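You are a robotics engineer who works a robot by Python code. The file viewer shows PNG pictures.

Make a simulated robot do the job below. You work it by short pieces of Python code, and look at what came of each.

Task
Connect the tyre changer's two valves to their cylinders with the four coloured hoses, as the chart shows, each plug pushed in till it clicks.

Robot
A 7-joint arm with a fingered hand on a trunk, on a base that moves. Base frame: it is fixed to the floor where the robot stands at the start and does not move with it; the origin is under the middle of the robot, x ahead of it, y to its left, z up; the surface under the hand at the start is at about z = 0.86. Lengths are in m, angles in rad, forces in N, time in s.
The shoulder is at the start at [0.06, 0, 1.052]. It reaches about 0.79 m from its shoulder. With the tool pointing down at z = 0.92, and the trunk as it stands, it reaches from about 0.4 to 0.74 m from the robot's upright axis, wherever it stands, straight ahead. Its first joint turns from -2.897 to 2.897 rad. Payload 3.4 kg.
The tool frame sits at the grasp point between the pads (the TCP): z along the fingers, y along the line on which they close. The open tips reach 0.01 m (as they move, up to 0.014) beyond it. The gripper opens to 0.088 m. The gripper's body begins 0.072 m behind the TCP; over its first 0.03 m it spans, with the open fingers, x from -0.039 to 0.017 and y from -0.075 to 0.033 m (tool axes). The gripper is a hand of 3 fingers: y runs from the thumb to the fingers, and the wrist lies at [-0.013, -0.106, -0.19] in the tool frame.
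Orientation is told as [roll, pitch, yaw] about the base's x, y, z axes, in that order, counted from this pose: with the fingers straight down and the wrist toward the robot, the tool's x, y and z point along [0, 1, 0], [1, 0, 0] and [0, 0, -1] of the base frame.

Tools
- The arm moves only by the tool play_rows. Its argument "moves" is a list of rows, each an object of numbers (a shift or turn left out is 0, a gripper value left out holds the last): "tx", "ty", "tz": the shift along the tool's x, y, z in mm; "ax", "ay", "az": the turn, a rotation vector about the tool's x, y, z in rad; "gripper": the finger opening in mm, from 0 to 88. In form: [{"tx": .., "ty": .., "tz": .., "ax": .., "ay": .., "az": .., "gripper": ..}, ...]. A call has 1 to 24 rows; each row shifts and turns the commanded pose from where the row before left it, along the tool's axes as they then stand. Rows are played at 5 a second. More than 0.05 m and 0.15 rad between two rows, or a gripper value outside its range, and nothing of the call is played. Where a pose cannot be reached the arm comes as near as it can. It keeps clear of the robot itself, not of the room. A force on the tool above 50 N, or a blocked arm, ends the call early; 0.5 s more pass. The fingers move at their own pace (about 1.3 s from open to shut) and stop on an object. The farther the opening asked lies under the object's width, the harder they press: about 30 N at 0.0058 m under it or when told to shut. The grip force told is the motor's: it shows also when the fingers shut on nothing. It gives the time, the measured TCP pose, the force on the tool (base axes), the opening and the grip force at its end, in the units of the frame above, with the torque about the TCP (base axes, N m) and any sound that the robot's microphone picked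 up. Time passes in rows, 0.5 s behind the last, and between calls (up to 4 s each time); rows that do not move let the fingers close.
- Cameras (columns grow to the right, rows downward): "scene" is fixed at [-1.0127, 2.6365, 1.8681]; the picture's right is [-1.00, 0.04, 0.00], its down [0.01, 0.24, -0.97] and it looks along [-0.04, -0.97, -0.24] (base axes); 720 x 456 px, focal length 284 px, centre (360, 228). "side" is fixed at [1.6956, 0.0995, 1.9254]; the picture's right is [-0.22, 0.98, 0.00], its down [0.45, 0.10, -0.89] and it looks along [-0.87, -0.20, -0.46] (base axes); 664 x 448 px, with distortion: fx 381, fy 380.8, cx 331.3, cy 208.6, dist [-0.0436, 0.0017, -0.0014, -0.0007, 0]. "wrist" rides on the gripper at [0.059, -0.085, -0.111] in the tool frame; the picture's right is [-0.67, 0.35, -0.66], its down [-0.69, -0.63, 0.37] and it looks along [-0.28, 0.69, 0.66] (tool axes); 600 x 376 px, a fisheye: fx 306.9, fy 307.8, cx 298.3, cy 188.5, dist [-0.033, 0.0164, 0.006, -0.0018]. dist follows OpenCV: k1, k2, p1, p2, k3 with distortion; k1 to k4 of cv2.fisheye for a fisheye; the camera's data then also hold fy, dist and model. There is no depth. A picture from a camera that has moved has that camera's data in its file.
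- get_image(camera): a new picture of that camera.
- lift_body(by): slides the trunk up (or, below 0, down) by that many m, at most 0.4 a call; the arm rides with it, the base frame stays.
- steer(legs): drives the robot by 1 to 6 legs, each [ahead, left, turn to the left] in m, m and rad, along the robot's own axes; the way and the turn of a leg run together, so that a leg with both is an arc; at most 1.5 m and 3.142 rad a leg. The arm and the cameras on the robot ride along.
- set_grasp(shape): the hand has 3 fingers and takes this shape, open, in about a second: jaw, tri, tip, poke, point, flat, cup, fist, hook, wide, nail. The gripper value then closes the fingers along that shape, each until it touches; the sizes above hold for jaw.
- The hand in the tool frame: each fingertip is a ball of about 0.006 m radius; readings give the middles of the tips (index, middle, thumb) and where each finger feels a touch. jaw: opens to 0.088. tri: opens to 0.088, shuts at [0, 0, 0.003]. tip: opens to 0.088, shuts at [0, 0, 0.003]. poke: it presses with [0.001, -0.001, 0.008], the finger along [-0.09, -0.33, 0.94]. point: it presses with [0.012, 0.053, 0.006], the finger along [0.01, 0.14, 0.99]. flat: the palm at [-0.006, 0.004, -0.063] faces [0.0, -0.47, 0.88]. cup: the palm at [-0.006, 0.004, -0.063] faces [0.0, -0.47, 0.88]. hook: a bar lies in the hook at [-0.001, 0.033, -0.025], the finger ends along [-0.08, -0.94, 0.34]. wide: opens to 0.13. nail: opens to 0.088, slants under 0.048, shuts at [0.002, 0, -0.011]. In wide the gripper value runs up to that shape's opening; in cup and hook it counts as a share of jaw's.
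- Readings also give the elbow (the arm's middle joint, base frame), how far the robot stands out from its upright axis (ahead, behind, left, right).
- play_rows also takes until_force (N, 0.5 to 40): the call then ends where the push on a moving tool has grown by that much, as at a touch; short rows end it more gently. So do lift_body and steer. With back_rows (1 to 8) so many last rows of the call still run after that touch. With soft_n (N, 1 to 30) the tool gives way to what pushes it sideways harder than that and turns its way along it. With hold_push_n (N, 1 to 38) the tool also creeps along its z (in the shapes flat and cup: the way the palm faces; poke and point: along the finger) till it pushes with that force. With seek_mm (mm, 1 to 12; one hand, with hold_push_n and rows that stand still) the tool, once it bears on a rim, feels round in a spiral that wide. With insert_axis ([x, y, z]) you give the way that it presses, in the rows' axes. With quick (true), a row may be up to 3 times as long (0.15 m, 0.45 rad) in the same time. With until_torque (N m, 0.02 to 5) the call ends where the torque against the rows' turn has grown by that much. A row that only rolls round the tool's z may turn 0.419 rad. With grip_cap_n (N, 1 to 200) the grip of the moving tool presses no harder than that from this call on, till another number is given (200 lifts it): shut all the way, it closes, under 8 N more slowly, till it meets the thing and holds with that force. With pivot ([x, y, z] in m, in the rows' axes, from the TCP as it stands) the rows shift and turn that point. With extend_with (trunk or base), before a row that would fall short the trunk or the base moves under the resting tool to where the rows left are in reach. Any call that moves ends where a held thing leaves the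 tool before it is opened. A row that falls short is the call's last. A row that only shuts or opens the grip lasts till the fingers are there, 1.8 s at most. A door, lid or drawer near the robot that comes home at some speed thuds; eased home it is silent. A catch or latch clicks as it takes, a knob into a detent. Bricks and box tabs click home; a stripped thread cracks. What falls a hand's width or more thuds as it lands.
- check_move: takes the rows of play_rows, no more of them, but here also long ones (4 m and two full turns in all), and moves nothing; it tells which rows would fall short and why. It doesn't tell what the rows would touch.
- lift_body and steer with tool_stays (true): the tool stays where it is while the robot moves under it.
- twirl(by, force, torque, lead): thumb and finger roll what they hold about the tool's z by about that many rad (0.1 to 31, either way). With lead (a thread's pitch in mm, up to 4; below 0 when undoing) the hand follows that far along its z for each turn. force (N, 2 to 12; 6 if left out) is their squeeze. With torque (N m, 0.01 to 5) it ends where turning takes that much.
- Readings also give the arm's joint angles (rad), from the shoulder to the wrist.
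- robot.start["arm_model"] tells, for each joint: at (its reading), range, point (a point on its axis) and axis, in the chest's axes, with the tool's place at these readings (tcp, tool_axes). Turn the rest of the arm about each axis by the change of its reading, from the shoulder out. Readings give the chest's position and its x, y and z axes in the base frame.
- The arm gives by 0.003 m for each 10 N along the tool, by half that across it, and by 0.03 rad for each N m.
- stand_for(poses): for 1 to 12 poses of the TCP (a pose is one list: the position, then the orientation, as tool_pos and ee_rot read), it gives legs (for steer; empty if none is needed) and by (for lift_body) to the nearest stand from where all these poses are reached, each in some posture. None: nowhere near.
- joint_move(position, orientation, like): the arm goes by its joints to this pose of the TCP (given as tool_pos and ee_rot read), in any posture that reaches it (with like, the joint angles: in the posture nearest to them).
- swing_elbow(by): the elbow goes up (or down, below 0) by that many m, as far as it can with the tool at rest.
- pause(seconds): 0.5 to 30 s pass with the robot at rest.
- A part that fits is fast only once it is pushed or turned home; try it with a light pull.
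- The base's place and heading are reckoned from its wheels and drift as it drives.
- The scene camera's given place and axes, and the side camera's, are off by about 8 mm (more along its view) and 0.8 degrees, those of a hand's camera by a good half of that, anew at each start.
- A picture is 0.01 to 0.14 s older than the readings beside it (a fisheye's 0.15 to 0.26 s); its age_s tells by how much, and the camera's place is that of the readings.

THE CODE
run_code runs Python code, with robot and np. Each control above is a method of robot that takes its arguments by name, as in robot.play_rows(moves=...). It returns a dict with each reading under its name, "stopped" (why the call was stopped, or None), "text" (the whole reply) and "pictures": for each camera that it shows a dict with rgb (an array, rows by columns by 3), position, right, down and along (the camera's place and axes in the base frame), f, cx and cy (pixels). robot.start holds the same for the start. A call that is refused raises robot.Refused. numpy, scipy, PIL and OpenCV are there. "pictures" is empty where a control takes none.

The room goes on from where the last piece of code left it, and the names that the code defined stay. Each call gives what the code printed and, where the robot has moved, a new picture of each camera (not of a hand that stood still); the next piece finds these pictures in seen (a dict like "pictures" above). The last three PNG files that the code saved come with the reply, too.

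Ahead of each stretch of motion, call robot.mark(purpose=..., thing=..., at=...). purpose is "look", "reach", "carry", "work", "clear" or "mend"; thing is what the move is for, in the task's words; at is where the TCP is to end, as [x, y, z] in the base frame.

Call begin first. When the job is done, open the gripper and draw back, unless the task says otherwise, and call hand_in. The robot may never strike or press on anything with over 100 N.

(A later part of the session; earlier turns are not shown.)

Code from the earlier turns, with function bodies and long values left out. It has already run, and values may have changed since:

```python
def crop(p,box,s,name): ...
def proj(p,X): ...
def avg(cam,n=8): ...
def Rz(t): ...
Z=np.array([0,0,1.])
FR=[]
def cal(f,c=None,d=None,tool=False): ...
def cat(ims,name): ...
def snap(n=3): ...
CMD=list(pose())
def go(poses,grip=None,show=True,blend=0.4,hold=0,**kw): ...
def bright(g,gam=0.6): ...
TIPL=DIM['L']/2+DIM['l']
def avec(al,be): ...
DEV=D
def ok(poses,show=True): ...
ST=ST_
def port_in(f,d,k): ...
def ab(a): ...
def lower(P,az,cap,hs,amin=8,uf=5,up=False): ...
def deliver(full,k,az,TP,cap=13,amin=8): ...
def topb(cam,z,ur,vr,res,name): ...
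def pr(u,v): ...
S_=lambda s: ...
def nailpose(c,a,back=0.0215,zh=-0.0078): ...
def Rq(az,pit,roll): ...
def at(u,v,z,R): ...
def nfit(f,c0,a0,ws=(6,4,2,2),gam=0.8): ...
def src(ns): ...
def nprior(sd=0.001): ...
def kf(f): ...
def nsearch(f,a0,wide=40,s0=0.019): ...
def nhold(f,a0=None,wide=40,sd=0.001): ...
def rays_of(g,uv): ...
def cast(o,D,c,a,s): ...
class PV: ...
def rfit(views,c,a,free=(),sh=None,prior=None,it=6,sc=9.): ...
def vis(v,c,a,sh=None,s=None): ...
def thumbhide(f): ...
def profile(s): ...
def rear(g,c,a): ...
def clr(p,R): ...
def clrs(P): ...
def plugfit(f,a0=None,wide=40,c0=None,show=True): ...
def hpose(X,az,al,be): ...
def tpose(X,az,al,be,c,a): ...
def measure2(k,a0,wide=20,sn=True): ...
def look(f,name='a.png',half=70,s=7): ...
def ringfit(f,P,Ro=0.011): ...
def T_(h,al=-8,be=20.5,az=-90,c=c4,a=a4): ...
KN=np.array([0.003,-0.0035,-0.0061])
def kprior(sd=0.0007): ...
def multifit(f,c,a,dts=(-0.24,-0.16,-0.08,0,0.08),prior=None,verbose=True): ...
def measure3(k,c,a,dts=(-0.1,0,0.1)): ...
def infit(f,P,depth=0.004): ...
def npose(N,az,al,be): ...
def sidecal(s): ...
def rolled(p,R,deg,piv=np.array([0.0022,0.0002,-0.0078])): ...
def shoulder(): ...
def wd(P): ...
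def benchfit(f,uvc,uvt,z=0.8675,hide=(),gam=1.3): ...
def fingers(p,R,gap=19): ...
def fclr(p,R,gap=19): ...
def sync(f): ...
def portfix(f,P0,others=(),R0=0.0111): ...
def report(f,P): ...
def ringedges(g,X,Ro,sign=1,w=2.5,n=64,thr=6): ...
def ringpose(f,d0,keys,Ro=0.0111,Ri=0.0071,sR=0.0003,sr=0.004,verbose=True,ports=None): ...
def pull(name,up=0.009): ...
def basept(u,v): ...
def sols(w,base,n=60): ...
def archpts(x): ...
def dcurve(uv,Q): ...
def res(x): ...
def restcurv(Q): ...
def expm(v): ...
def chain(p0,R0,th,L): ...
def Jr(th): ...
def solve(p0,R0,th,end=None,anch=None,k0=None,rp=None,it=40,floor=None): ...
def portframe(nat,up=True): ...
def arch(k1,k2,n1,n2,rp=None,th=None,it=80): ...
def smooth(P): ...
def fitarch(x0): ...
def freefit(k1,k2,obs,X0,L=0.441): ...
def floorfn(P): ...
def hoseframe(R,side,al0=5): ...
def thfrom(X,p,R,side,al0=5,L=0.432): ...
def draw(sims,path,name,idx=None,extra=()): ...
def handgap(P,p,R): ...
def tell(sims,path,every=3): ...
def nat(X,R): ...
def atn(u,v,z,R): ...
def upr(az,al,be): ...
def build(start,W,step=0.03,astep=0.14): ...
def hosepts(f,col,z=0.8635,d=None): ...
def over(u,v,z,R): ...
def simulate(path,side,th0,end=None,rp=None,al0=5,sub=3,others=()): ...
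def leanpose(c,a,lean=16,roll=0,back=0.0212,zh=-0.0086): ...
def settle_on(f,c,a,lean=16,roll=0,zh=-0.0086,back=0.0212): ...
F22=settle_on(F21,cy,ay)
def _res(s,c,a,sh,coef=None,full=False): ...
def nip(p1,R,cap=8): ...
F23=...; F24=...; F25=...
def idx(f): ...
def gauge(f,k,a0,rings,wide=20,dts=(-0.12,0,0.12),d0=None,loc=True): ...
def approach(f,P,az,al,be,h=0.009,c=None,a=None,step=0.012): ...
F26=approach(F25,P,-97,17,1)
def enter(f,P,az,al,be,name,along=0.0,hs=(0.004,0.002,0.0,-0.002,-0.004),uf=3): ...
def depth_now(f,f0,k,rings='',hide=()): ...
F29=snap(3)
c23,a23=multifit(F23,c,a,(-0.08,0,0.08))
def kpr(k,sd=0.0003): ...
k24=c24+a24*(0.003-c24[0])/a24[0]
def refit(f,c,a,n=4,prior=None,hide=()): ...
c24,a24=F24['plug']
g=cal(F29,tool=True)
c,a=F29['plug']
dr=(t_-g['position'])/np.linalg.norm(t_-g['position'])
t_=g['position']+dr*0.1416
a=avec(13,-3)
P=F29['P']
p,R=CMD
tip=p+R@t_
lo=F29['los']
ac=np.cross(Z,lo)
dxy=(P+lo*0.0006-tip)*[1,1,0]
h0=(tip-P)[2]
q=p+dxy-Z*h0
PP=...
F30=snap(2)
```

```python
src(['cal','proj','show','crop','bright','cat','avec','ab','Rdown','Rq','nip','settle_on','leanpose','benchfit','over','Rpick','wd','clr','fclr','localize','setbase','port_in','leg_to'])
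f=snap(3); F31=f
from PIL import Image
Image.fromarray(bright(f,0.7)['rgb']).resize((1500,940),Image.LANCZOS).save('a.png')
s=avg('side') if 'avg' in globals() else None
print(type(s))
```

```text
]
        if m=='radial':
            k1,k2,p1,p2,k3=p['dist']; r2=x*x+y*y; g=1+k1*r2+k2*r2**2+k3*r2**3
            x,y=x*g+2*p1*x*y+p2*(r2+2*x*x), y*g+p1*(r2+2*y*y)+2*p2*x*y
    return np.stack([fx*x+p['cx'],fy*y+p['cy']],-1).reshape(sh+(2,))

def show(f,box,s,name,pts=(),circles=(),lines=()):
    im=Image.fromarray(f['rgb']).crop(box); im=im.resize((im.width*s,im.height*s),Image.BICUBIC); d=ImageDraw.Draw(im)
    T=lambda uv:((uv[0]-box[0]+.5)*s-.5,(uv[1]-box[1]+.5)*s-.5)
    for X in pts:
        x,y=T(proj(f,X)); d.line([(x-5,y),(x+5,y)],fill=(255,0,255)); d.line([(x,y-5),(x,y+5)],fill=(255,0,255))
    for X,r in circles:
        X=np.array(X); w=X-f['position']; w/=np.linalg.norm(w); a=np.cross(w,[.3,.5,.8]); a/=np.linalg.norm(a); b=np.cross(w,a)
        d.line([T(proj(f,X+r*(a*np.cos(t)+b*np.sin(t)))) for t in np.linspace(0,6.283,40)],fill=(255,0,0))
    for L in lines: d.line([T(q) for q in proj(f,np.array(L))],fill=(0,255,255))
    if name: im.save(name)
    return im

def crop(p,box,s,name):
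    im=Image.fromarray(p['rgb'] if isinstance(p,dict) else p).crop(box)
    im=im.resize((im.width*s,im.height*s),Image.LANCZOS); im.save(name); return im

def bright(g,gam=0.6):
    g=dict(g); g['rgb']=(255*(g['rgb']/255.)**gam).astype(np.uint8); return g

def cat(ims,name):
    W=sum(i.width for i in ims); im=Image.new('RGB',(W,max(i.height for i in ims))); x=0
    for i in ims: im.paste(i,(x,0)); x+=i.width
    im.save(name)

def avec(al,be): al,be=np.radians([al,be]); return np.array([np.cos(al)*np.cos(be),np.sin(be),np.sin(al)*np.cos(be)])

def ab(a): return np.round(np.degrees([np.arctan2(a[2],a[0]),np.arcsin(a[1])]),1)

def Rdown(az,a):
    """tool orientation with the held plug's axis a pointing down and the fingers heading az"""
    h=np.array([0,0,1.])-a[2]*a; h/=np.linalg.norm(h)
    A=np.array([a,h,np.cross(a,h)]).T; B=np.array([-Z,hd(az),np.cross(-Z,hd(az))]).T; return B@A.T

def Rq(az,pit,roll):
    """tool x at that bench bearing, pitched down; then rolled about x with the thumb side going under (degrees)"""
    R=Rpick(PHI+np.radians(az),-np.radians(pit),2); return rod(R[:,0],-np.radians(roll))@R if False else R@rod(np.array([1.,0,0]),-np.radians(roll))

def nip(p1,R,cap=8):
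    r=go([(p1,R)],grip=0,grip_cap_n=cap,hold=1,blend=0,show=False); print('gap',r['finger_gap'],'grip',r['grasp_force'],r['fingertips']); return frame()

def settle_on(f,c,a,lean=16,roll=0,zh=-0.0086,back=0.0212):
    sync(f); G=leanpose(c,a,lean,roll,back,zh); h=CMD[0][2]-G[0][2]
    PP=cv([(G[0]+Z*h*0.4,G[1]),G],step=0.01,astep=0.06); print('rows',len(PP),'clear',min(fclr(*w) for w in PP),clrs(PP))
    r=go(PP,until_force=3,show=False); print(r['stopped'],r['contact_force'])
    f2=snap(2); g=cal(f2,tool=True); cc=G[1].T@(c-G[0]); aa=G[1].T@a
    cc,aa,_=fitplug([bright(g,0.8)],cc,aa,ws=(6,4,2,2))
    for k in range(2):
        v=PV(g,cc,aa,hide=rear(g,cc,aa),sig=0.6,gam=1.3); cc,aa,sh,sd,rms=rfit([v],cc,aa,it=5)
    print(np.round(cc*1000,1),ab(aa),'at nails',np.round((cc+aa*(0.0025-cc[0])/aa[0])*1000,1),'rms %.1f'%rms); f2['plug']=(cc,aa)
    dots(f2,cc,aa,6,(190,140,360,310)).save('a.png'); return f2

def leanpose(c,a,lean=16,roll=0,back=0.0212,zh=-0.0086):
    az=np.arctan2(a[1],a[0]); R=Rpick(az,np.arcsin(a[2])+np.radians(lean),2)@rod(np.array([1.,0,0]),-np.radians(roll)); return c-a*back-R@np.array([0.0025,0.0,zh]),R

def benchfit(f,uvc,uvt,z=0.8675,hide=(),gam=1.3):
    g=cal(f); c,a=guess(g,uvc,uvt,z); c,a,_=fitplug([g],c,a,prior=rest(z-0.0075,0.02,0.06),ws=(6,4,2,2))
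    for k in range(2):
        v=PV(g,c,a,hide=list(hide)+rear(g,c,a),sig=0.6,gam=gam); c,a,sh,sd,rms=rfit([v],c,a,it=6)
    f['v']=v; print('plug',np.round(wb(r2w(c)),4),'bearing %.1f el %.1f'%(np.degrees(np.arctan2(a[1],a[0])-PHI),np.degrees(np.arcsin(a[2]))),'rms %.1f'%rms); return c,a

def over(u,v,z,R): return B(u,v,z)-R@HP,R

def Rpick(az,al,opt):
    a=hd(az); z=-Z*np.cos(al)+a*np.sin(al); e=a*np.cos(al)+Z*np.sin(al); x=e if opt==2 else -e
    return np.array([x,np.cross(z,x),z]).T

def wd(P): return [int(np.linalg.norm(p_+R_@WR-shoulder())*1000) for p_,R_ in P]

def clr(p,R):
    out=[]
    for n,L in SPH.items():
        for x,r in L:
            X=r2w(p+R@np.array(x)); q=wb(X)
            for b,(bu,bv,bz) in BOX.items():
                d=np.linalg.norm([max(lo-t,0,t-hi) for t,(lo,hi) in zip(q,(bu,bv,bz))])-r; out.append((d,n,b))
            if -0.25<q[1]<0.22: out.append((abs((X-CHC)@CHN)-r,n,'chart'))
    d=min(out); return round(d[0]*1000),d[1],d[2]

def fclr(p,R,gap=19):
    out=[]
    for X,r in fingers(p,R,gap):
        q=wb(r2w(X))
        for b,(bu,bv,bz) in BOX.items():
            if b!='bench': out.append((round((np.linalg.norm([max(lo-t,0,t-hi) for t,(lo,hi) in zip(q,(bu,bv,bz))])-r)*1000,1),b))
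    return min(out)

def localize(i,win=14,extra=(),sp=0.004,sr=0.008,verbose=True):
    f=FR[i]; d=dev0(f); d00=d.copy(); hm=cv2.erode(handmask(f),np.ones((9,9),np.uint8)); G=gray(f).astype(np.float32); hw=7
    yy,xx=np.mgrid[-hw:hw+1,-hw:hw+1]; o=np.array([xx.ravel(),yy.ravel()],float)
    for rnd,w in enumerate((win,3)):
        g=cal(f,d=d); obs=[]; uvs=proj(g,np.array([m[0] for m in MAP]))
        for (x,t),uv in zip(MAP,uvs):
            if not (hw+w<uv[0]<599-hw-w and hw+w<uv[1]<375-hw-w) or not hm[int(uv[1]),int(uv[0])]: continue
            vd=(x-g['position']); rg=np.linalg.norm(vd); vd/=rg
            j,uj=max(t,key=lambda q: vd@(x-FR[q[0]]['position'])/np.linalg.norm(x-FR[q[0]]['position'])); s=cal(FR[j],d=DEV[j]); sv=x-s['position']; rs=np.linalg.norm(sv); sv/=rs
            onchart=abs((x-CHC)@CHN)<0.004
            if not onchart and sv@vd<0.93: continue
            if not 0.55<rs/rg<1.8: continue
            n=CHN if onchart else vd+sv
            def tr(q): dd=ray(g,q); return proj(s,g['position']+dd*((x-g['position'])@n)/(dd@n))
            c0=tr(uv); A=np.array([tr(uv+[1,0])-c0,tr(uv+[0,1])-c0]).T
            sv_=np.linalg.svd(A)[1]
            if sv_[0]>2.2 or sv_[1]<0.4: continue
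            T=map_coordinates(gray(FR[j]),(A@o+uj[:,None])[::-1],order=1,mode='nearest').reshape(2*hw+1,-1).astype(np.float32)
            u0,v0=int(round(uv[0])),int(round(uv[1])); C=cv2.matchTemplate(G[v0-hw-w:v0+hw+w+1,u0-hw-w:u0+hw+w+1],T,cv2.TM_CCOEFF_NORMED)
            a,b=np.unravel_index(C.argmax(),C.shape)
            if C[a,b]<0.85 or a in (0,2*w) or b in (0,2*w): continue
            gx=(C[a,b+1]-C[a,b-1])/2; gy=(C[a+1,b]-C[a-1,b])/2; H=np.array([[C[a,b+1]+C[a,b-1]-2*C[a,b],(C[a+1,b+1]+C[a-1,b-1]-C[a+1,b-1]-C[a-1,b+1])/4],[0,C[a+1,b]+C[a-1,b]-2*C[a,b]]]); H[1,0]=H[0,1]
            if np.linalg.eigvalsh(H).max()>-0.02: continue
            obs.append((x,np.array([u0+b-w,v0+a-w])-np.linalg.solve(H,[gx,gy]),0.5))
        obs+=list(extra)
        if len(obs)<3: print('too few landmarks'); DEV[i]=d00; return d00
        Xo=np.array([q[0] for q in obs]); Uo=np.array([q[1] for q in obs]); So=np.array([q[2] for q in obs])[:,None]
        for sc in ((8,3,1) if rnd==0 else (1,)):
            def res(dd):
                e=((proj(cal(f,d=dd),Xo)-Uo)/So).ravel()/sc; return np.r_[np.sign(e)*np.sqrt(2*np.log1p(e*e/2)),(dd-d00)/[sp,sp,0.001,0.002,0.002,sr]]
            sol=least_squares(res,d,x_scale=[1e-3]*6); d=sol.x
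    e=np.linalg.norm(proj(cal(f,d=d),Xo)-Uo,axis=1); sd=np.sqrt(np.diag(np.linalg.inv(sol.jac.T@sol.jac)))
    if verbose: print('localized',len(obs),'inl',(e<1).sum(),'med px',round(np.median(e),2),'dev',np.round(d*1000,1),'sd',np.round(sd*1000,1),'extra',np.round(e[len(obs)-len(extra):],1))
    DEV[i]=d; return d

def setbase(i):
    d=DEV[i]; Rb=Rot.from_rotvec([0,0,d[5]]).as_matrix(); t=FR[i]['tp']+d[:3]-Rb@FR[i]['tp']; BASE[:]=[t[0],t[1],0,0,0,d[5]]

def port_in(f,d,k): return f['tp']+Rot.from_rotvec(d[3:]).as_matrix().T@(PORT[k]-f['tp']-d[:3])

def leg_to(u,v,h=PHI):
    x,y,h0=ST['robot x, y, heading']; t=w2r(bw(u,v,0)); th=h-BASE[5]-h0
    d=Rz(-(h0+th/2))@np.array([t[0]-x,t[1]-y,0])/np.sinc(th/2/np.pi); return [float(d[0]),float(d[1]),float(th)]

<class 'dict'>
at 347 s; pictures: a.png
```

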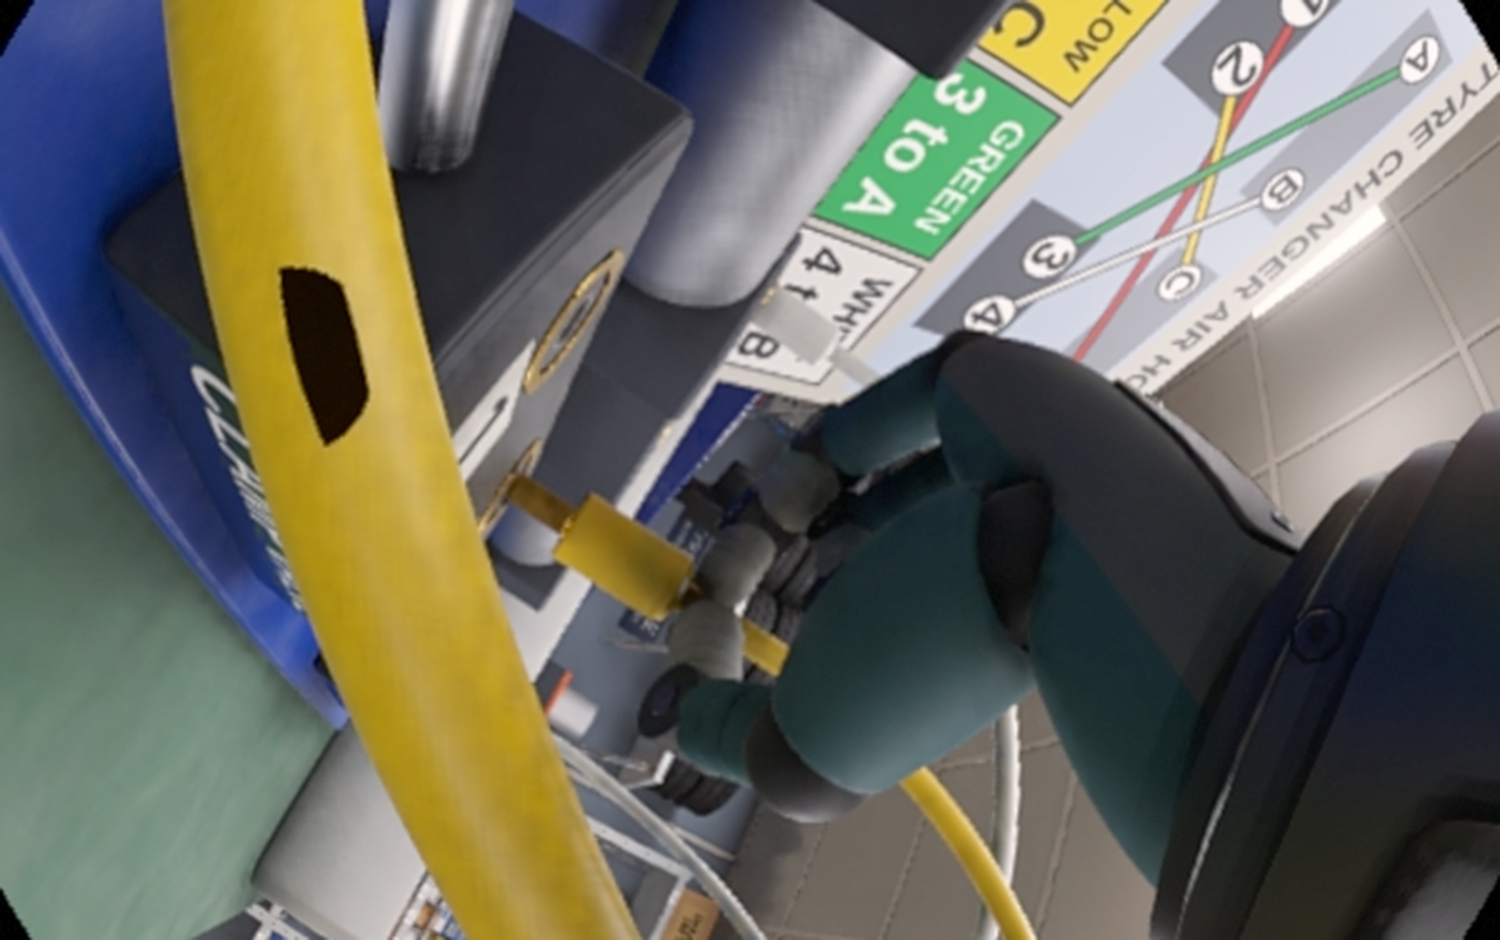

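```python
crop(bright(cal(F31),0.6),(170,150,320,270),11,'a.png')
print(s.keys())
crop(s,(150,80,520,360),4,'b.png')
print(ST)
print(F30['plug'],F30['P'],F30['los'])
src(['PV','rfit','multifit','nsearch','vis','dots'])
```

```text
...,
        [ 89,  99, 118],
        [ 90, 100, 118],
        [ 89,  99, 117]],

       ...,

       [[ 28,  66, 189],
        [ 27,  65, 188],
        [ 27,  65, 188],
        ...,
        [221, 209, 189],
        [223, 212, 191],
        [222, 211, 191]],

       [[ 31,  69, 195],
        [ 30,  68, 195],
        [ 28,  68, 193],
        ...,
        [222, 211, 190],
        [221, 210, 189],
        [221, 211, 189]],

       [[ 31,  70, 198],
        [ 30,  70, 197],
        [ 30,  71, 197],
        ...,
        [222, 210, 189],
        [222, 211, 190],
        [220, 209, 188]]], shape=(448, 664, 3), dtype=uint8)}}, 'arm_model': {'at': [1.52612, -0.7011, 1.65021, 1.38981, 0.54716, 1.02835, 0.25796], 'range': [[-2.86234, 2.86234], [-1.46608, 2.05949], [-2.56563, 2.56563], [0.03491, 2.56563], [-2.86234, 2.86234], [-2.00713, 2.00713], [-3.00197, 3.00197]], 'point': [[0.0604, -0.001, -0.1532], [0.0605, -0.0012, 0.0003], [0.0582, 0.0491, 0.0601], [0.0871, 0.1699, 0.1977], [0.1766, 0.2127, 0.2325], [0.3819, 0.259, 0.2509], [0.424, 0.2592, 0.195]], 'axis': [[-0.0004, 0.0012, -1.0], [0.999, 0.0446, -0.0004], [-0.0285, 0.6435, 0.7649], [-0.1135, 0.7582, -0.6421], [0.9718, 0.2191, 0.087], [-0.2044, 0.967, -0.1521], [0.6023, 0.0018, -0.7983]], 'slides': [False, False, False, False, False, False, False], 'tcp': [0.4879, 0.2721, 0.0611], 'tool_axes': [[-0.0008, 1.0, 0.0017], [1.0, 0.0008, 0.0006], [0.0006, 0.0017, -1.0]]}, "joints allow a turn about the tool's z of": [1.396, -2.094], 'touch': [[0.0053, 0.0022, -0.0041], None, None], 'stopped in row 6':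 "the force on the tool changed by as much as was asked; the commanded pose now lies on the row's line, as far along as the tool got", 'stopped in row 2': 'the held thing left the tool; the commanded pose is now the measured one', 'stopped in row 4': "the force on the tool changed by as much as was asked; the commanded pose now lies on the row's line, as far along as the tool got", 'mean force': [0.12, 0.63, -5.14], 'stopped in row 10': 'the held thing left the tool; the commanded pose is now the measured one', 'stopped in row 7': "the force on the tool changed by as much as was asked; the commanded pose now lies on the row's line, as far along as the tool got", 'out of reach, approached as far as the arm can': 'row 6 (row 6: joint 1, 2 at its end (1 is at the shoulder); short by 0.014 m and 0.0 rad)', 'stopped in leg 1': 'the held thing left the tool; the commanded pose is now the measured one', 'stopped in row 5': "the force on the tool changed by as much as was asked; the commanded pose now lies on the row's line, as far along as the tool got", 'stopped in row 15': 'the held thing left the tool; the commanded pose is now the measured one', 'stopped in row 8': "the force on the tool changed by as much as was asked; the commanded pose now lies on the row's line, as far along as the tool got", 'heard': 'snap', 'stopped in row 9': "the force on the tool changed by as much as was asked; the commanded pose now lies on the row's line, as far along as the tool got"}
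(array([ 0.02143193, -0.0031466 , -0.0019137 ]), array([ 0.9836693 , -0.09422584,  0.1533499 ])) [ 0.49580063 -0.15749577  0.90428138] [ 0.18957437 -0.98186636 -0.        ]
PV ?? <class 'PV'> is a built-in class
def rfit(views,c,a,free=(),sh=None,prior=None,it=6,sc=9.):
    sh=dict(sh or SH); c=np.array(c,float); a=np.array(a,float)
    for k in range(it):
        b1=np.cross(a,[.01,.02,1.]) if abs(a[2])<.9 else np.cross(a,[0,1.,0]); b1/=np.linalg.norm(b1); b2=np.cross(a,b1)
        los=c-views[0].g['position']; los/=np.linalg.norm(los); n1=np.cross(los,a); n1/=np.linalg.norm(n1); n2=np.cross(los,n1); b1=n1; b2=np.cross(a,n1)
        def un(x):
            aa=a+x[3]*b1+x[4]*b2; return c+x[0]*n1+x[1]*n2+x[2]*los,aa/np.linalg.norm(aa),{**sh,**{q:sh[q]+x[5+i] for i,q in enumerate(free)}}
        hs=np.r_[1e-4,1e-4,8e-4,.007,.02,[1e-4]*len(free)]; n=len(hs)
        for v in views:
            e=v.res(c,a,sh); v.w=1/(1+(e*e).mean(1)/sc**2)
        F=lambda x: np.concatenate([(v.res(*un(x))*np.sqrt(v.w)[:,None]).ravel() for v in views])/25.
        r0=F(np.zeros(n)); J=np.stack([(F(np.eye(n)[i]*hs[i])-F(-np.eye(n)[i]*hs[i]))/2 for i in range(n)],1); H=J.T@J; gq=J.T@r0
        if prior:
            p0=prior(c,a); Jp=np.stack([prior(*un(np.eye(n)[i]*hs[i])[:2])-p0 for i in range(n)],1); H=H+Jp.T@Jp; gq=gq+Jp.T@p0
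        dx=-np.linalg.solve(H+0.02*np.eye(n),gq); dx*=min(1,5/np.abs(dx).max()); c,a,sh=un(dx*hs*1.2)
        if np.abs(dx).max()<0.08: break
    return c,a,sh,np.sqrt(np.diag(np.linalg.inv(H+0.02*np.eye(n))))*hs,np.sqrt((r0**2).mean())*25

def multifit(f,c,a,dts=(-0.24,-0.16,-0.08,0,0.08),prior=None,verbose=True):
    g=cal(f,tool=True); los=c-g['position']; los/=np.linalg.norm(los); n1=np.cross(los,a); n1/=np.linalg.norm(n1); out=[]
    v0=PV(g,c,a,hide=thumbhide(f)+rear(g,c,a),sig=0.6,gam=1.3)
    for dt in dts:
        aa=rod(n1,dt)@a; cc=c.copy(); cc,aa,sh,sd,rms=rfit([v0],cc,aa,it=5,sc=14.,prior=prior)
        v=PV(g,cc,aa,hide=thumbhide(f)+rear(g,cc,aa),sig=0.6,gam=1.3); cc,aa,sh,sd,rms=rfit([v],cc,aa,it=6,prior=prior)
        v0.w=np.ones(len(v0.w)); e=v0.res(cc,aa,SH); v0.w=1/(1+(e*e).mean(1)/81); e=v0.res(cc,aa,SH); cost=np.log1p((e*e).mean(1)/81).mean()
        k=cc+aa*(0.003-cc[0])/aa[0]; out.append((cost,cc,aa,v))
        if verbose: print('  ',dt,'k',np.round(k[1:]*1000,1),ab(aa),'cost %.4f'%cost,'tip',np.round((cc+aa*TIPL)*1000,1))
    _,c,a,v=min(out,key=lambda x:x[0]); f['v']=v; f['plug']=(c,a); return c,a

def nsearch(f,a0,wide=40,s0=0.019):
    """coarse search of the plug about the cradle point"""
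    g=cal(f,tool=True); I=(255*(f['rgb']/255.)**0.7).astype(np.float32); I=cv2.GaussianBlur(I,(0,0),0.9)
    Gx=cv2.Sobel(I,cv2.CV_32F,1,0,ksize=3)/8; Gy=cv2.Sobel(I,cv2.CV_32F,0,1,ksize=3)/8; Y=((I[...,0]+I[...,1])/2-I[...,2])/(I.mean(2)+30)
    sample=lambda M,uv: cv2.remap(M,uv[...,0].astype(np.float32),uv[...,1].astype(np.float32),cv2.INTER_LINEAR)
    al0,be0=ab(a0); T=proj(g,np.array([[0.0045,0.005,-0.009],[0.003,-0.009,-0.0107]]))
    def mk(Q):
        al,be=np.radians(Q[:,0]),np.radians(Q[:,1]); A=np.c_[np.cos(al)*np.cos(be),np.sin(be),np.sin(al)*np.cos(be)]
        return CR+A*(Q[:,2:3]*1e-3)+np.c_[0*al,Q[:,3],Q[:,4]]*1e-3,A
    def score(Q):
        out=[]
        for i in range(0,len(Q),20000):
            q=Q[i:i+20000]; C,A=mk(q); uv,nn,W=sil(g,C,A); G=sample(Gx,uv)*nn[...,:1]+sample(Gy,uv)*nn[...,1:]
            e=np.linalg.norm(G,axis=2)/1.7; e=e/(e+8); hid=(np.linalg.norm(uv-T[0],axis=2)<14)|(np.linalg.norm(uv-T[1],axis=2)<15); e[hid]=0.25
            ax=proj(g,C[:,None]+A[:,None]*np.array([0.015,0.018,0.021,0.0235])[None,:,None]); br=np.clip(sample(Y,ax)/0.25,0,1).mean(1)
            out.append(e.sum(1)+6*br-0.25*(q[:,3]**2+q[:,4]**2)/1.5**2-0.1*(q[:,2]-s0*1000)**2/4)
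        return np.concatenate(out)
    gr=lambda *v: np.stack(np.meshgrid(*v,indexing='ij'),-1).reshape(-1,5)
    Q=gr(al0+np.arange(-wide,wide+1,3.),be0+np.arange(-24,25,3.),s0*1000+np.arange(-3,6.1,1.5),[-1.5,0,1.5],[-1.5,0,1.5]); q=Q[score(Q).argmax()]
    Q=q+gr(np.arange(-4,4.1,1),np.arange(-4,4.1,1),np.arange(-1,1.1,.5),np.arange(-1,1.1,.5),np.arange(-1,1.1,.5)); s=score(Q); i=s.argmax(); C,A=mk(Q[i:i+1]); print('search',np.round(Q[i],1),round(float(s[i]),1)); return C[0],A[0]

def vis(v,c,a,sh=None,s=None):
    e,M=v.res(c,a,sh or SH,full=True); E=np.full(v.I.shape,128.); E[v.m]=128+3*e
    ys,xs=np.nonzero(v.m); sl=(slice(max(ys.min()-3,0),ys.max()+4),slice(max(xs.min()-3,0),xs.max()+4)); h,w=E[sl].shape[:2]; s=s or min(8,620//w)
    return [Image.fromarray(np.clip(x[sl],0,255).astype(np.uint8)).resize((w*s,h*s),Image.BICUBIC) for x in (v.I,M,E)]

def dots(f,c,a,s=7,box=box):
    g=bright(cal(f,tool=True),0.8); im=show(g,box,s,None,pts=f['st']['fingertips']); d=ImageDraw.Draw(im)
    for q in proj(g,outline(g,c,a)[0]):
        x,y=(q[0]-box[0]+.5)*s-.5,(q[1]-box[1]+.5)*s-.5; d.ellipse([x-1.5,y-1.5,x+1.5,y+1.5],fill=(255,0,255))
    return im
at 347 s; pictures: a.png, b.png
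```

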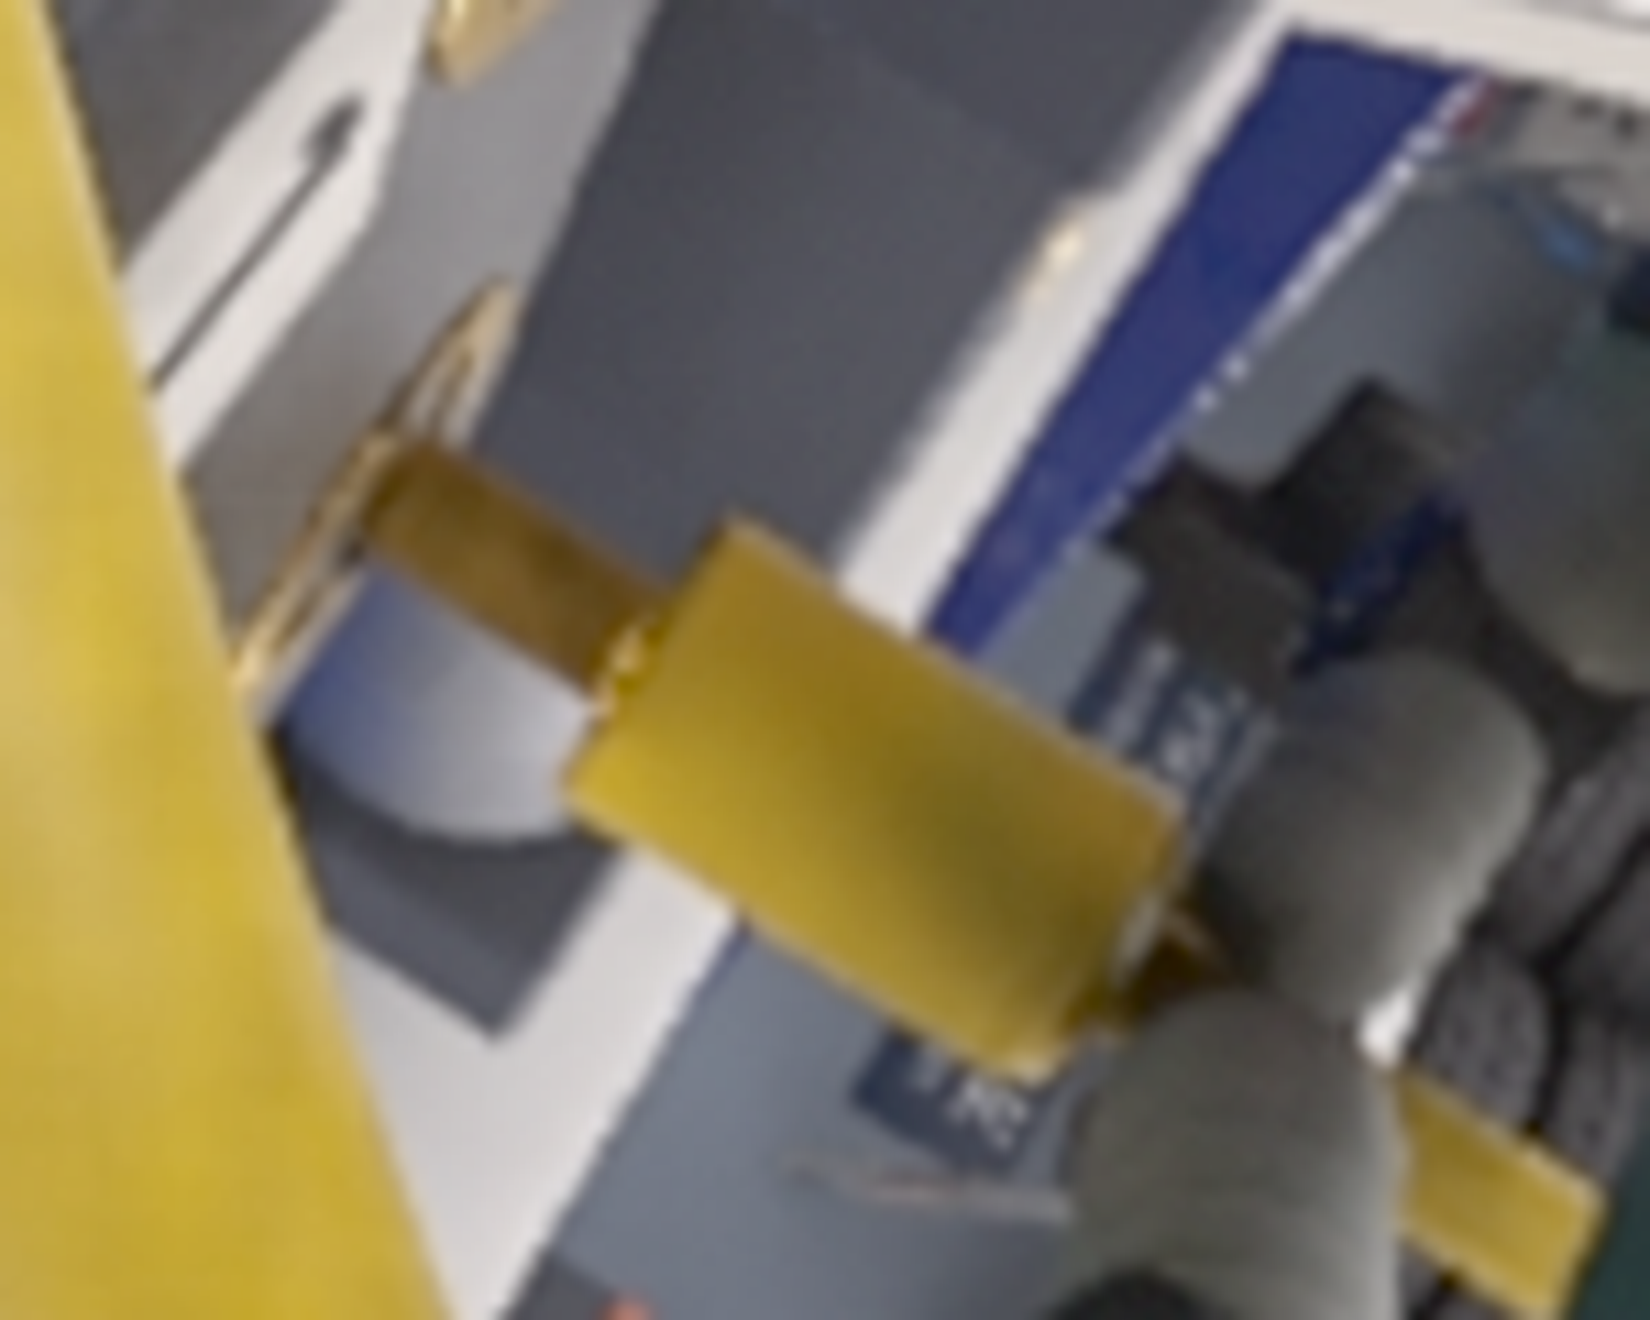

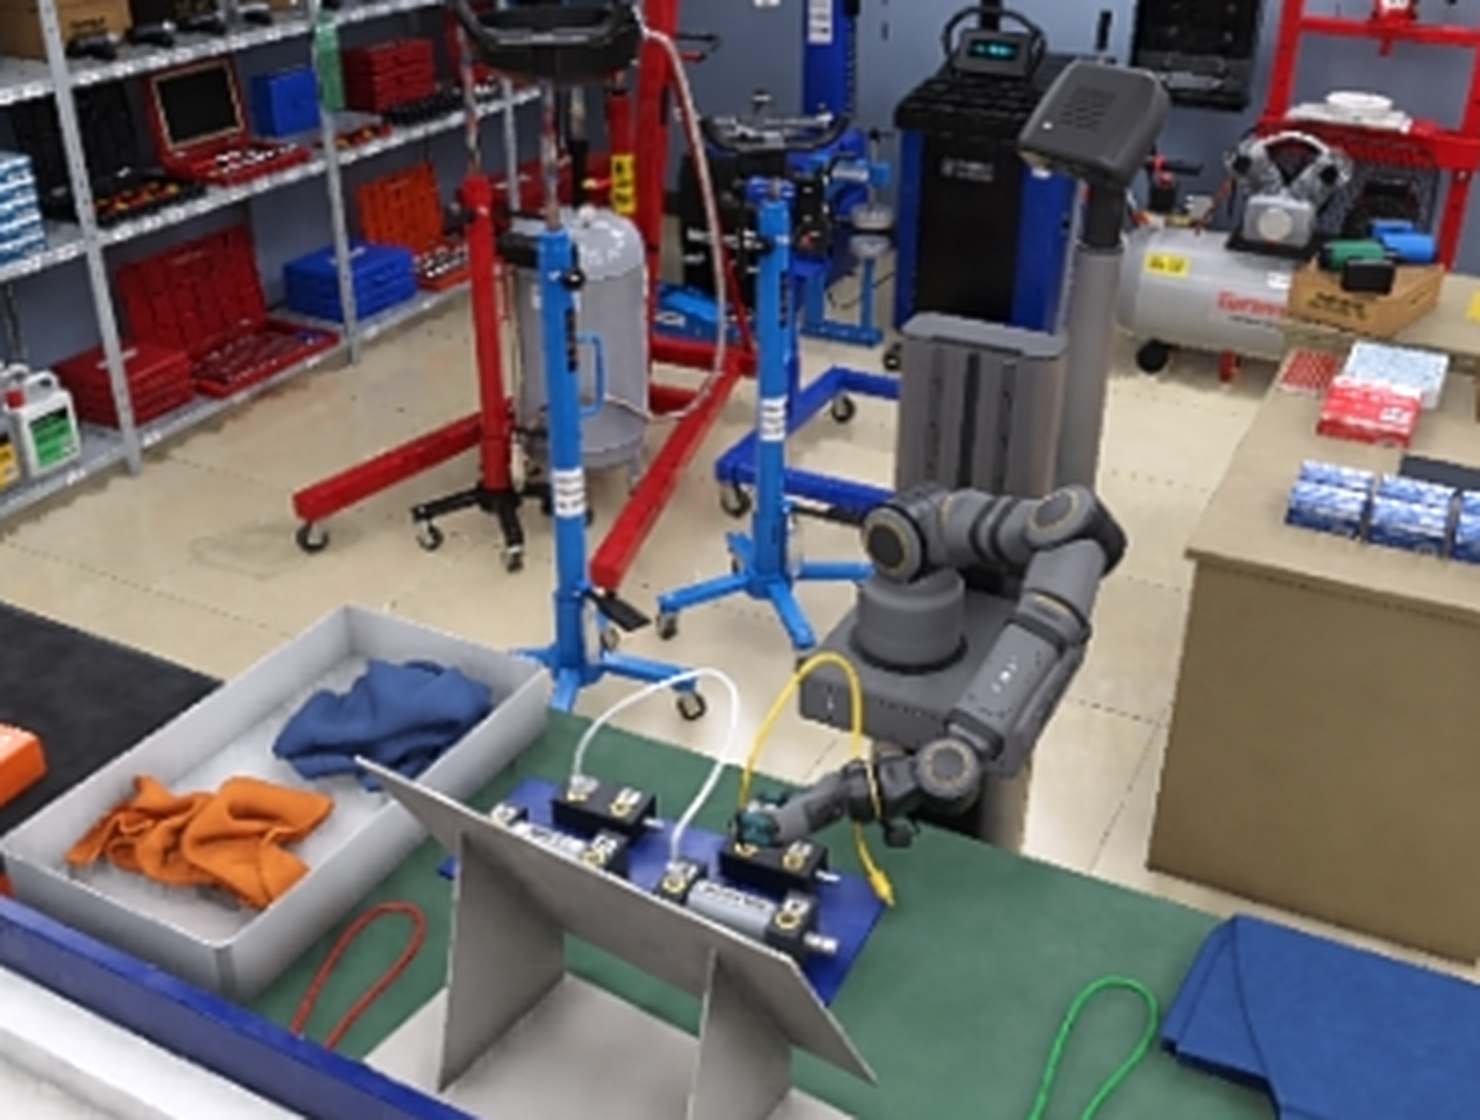

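```python
print({k:ST[k] for k in ('contact_force','tool_pos','finger_gap','grasp_force') if k in ST})
p,R=CMD; P=F30['P']; los=F30['los']; acr=np.cross(Z,los)
N0=p+R@KN
print('nails over port mm',np.round([(N0-P)@los*1e3,(N0-P)@acr*1e3,(N0-P)[2]*1e3],1))
PP=[]
for t in (0.15,0.4,0.7,0.9,1):
    Rr=Rz(np.radians(22)*t); N=N0-los*0.003*t-acr*0.0005*t
    PP.append((N-Rr@R@KN,Rr@R))
print(ok(PP),[clr(*w) for w in PP],wd(PP))
```

```text
{'contact_force': [-0.5, -0.6, 3.4], 'tool_pos': [0.4976, -0.1662, 0.9471], 'finger_gap': 0.0001, 'grasp_force': 8.0}
nails over port mm [ 3.5  0.4 43. ]
True [(31, 'fing', 'cAB'), (34, 'fing', 'cAB'), (34, 'thumb', 'v12'), (34, 'thumb', 'v12'), (34, 'thumb', 'v12')] [414, 394, 371, 356, 349]
at 347 s; pictures: scene, wrist, side
```

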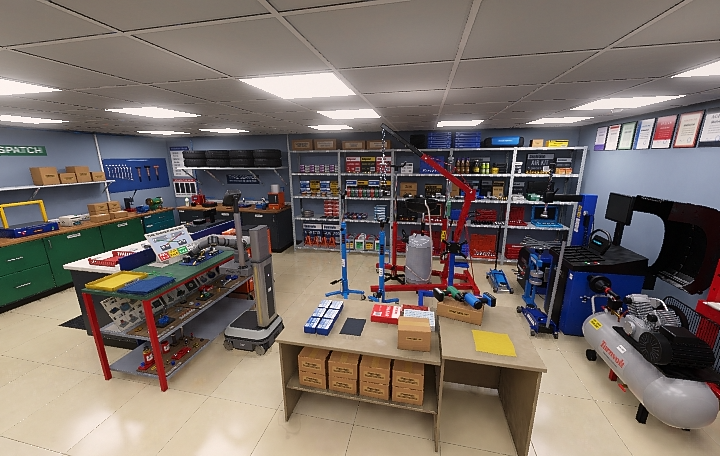

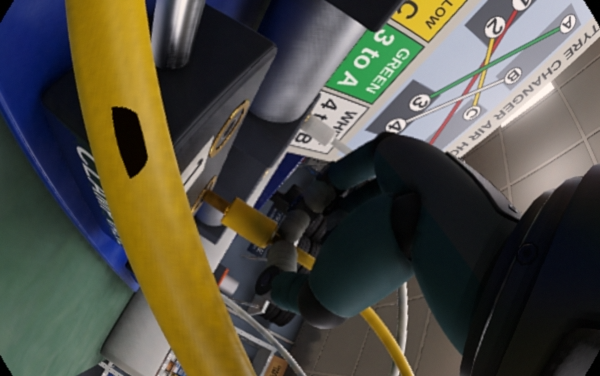

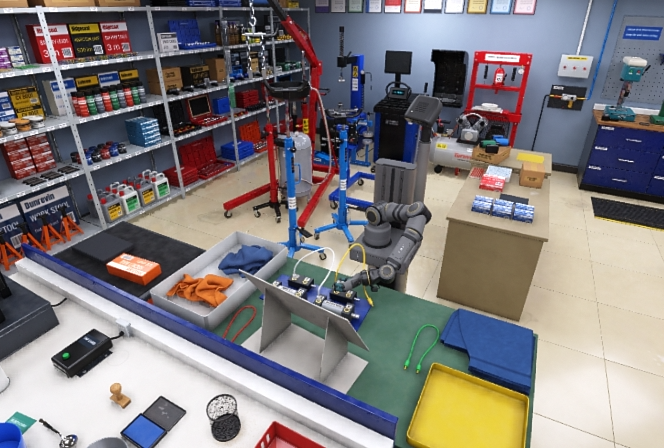

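```python
robot.mark(purpose='work',thing='yellow plug into port 2',at=[float(x) for x in PP[-1][0]-Z*0.012])
r=go(PP,hold=2,blend=0)
F32=f=snap(3)
crop(bright(cal(f),0.6),(150,120,330,270),9,'a.png')
```

```text
time_s: 348.5
contact_force: [0.3, -0.3, 4.0]
mean force: [0.27, 0.18, 3.31]
moment: [0.0, 0.0, 0.0]
finger_gap: 0.0001
grasp_force: 7.7
fingertips: [[0.004, 0.0054, -0.0082], [-0.0067, -0.0013, -0.049], [0.0034, -0.01, -0.0111]]
joint angles: [1.593, -1.326, 1.84, 2.094, -0.934, 0.223, 1.065]
elbow: [0.1539, 0.1907, 1.107]
at [ 0.4976 -0.165   0.9487] off mm [-1.6 -0.3 -0. ] rot [-0.001 -0.004  0.   ]
at 349 s; pictures: scene, wrist, side, a.png
```

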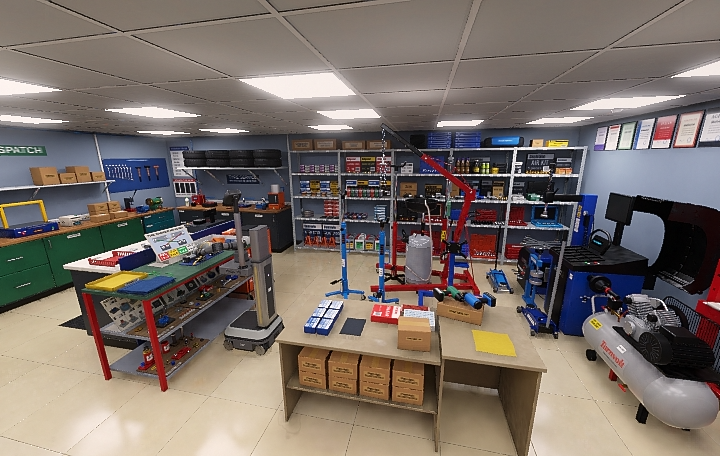

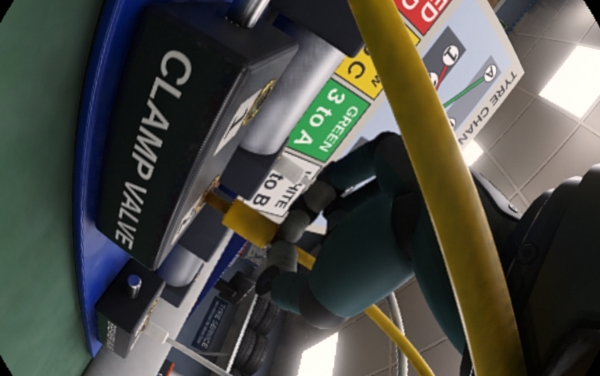

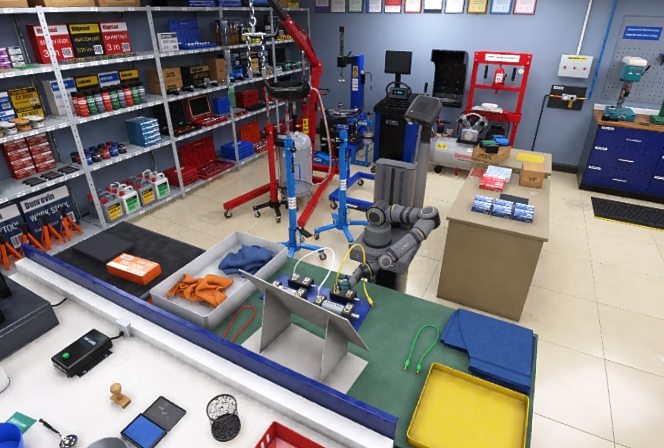

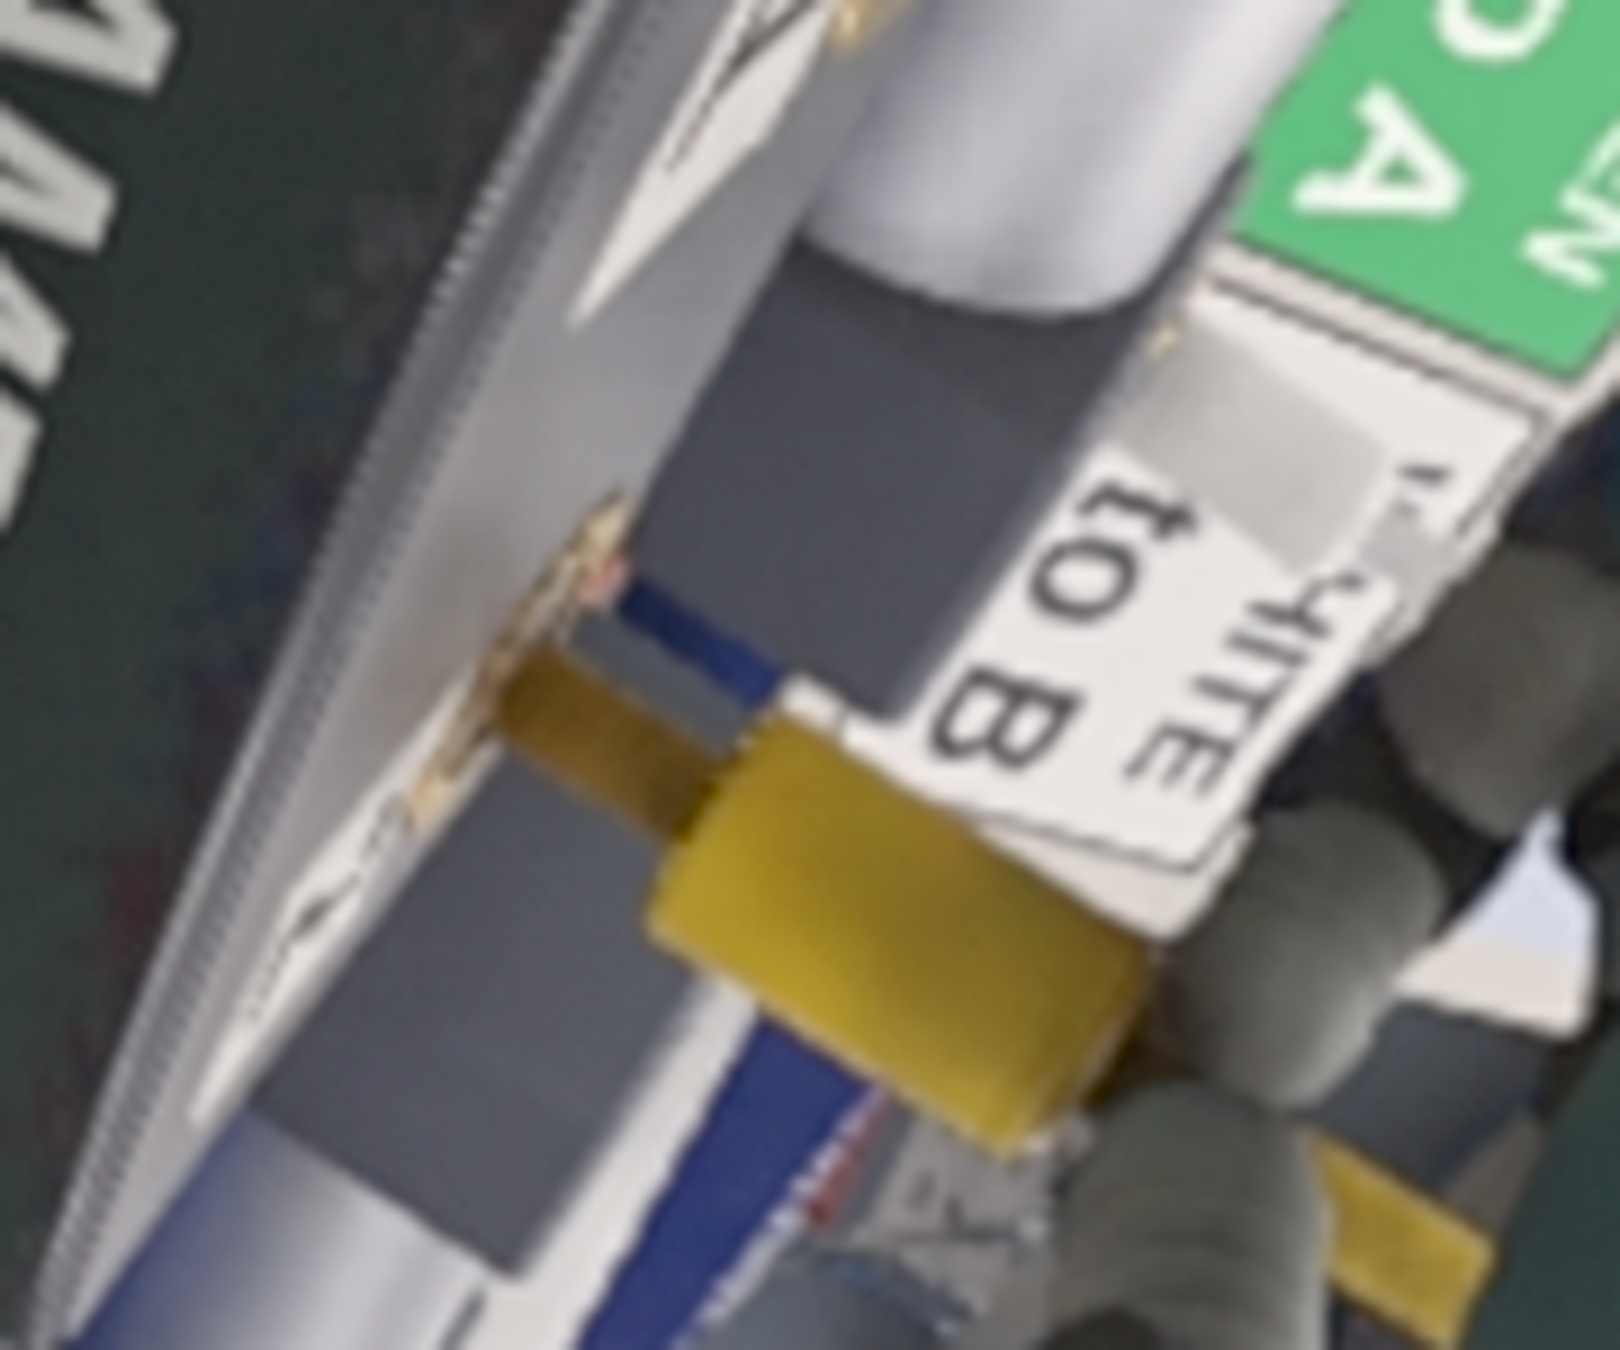

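```python
depth_now(F32,F30,'2',rings='12')
look(F32,half=55,s=8)
for nm in ['F24','F25','F26','F27','F28','F29','F30','F32']:
    if nm in globals():
        q=globals()[nm]
        if 'plug' in q:
            c,a=q['plug']; g=cal(q,tool=True); print(nm,np.round(c*1e3,1),ab(a),'tip',np.round((c+a*TIPL)*1e3,1),'range %.1f'%(np.linalg.norm(c+a*TIPL-g['position'])*1e3),np.round(q['tp'],4),q['st'].get('mean force'))
```

```text
localized 274 inl 260 med px 0.2 dev [-1.5  2.7  0.1 -0.2  3.3 -0.9] sd [0.2 0.5 0.3 0.9 1.  1.6] extra []
Traceback (most recent call last):
  File "code213", line 1, in <module>
    depth_now(F32,F30,'2',rings='12')
    ~~~~~~~~~^^^^^^^^^^^^^^^^^^^^^^^^
  File "code202", line 3, in depth_now
    if rings: Ps.append(port_in(f,ringpose(f,np.r_[d[:3]+f0['d'][:3]-DEV[idx(f0)][:3],d[3:]],rings,Ro=0.01061,sR=0.00005),k))
                                                         ~~^^^^^
KeyError: 'd'
at 349 s; pictures: none, as the robot has not moved
```

```python
f=F32; d=DEV[idx(f)]
d2=ringpose(f,d,'12',Ro=0.01061,sR=0.00005); f['d']=d2; f['P']=port_in(f,d2,'2')
c,a=F30['plug']; c,a=multifit(f,c,a,(-0.12,0,0.12))
report(f,f['P']); report(f,port_in(f,d,'2'))
look(F32,half=55,s=8)
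for q in FR[-14:]:
    if 'plug' in q:
        c,a=q['plug']; g=cal(q,tool=True); print(idx(q),np.round(c*1e3,1),ab(a),'tip',np.round((c+a*TIPL)*1e3,1),'range %.1f'%(np.linalg.norm(c+a*TIPL-g['position'])*1e3),np.round(q['tp'],4),q['st'].get('mean force'))
```

```text
dev [-3.3  4.6  1.1 -2.7  4.9 14.8] Ro 10.60 Ri 6.97 bias 0.68 rms 0.32 ranges [np.float64(117.7), np.float64(145.7)] sd [0.47 0.39 0.06 1.25 2.58 6.34 0.05]
   -0.12 k [-2.4 -6.7] [10.8 -4.9] cost 0.2965 tip [45.5 -6.   1.4]
   0 k [-2.  -6.2] [ 8.2 -6.7] cost 0.2942 tip [45.7 -7.1 -0. ]
   0.12 k [-2.1 -6.4] [ 8.5 -6.7] cost 0.2950 tip [45.6 -7.1  0. ]
tip-port: along sight -7.7 across -2.3 up -0.6 axis [-0.109  0.08  -0.991]
tip-port: along sight -5.1 across -1.7 up -1.6 axis [-0.109  0.08  -0.991]
109 [21.3 -0.6 -2.2] [17.1  1.1] tip [45.2 -0.1  5.1] range 146.3 [0.6365 0.0737 0.8589] [0.12, 0.63, -5.14]
110 [21.9 -4.8 -3.3] [15.5 -3.2] tip [45.9 -6.2  3.4] range 141.4 [0.6356 0.0742 0.8591] [0.12, 0.63, -5.14]
111 [21.9 -4.4 -2.7] [12.6 -5.3] tip [46.2 -6.7  2.7] range 140.6 [0.6076 0.0381 0.9294] [0.12, 0.63, -5.14]
112 [21.6 -3.9 -2.1] [12.8 -4. ] tip [46.  -5.7  3.5] range 141.8 [ 0.4995 -0.1557  0.9794] [0.12, 0.63, -5.14]
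113 [22.5 -4.1 -2.5] [13. -3.] tip [46.8 -5.4  3.2] range 141.6 [ 0.4969 -0.1701  0.9564] [0.12, 0.63, -5.14]
114 [20.8 -2.8 -1.1] [12.4 -2.8] tip [45.2 -4.   4.3] range 143.4 [ 0.494  -0.1666  0.9484] [0.12, 0.63, -5.14]
115 [20.  -3.3 -1.6] [12.1 -5. ] tip [44.3 -5.5  3.6] range 142.1 [ 0.4962 -0.1657  0.9499] [0.12, 0.63, -5.14]
116 [22.5 -4.1 -2.5] [13. -3.] tip [46.8 -5.4  3.2] range 141.6 [ 0.4969 -0.1664  0.9528] [0.12, 0.63, -5.14]
117 [21.4 -3.1 -1.9] [ 8.9 -5.4] tip [46.  -5.5  1.9] range 140.6 [ 0.4971 -0.168   0.9487] [0.12, 0.63, -5.14]
119 [21.1 -4.1 -3.6] [ 8.2 -6.7] tip [45.7 -7.1 -0. ] range 138.1 [ 0.4976 -0.165   0.9487] [0.27, 0.18, 3.31]
at 349 s; pictures: a.png
```

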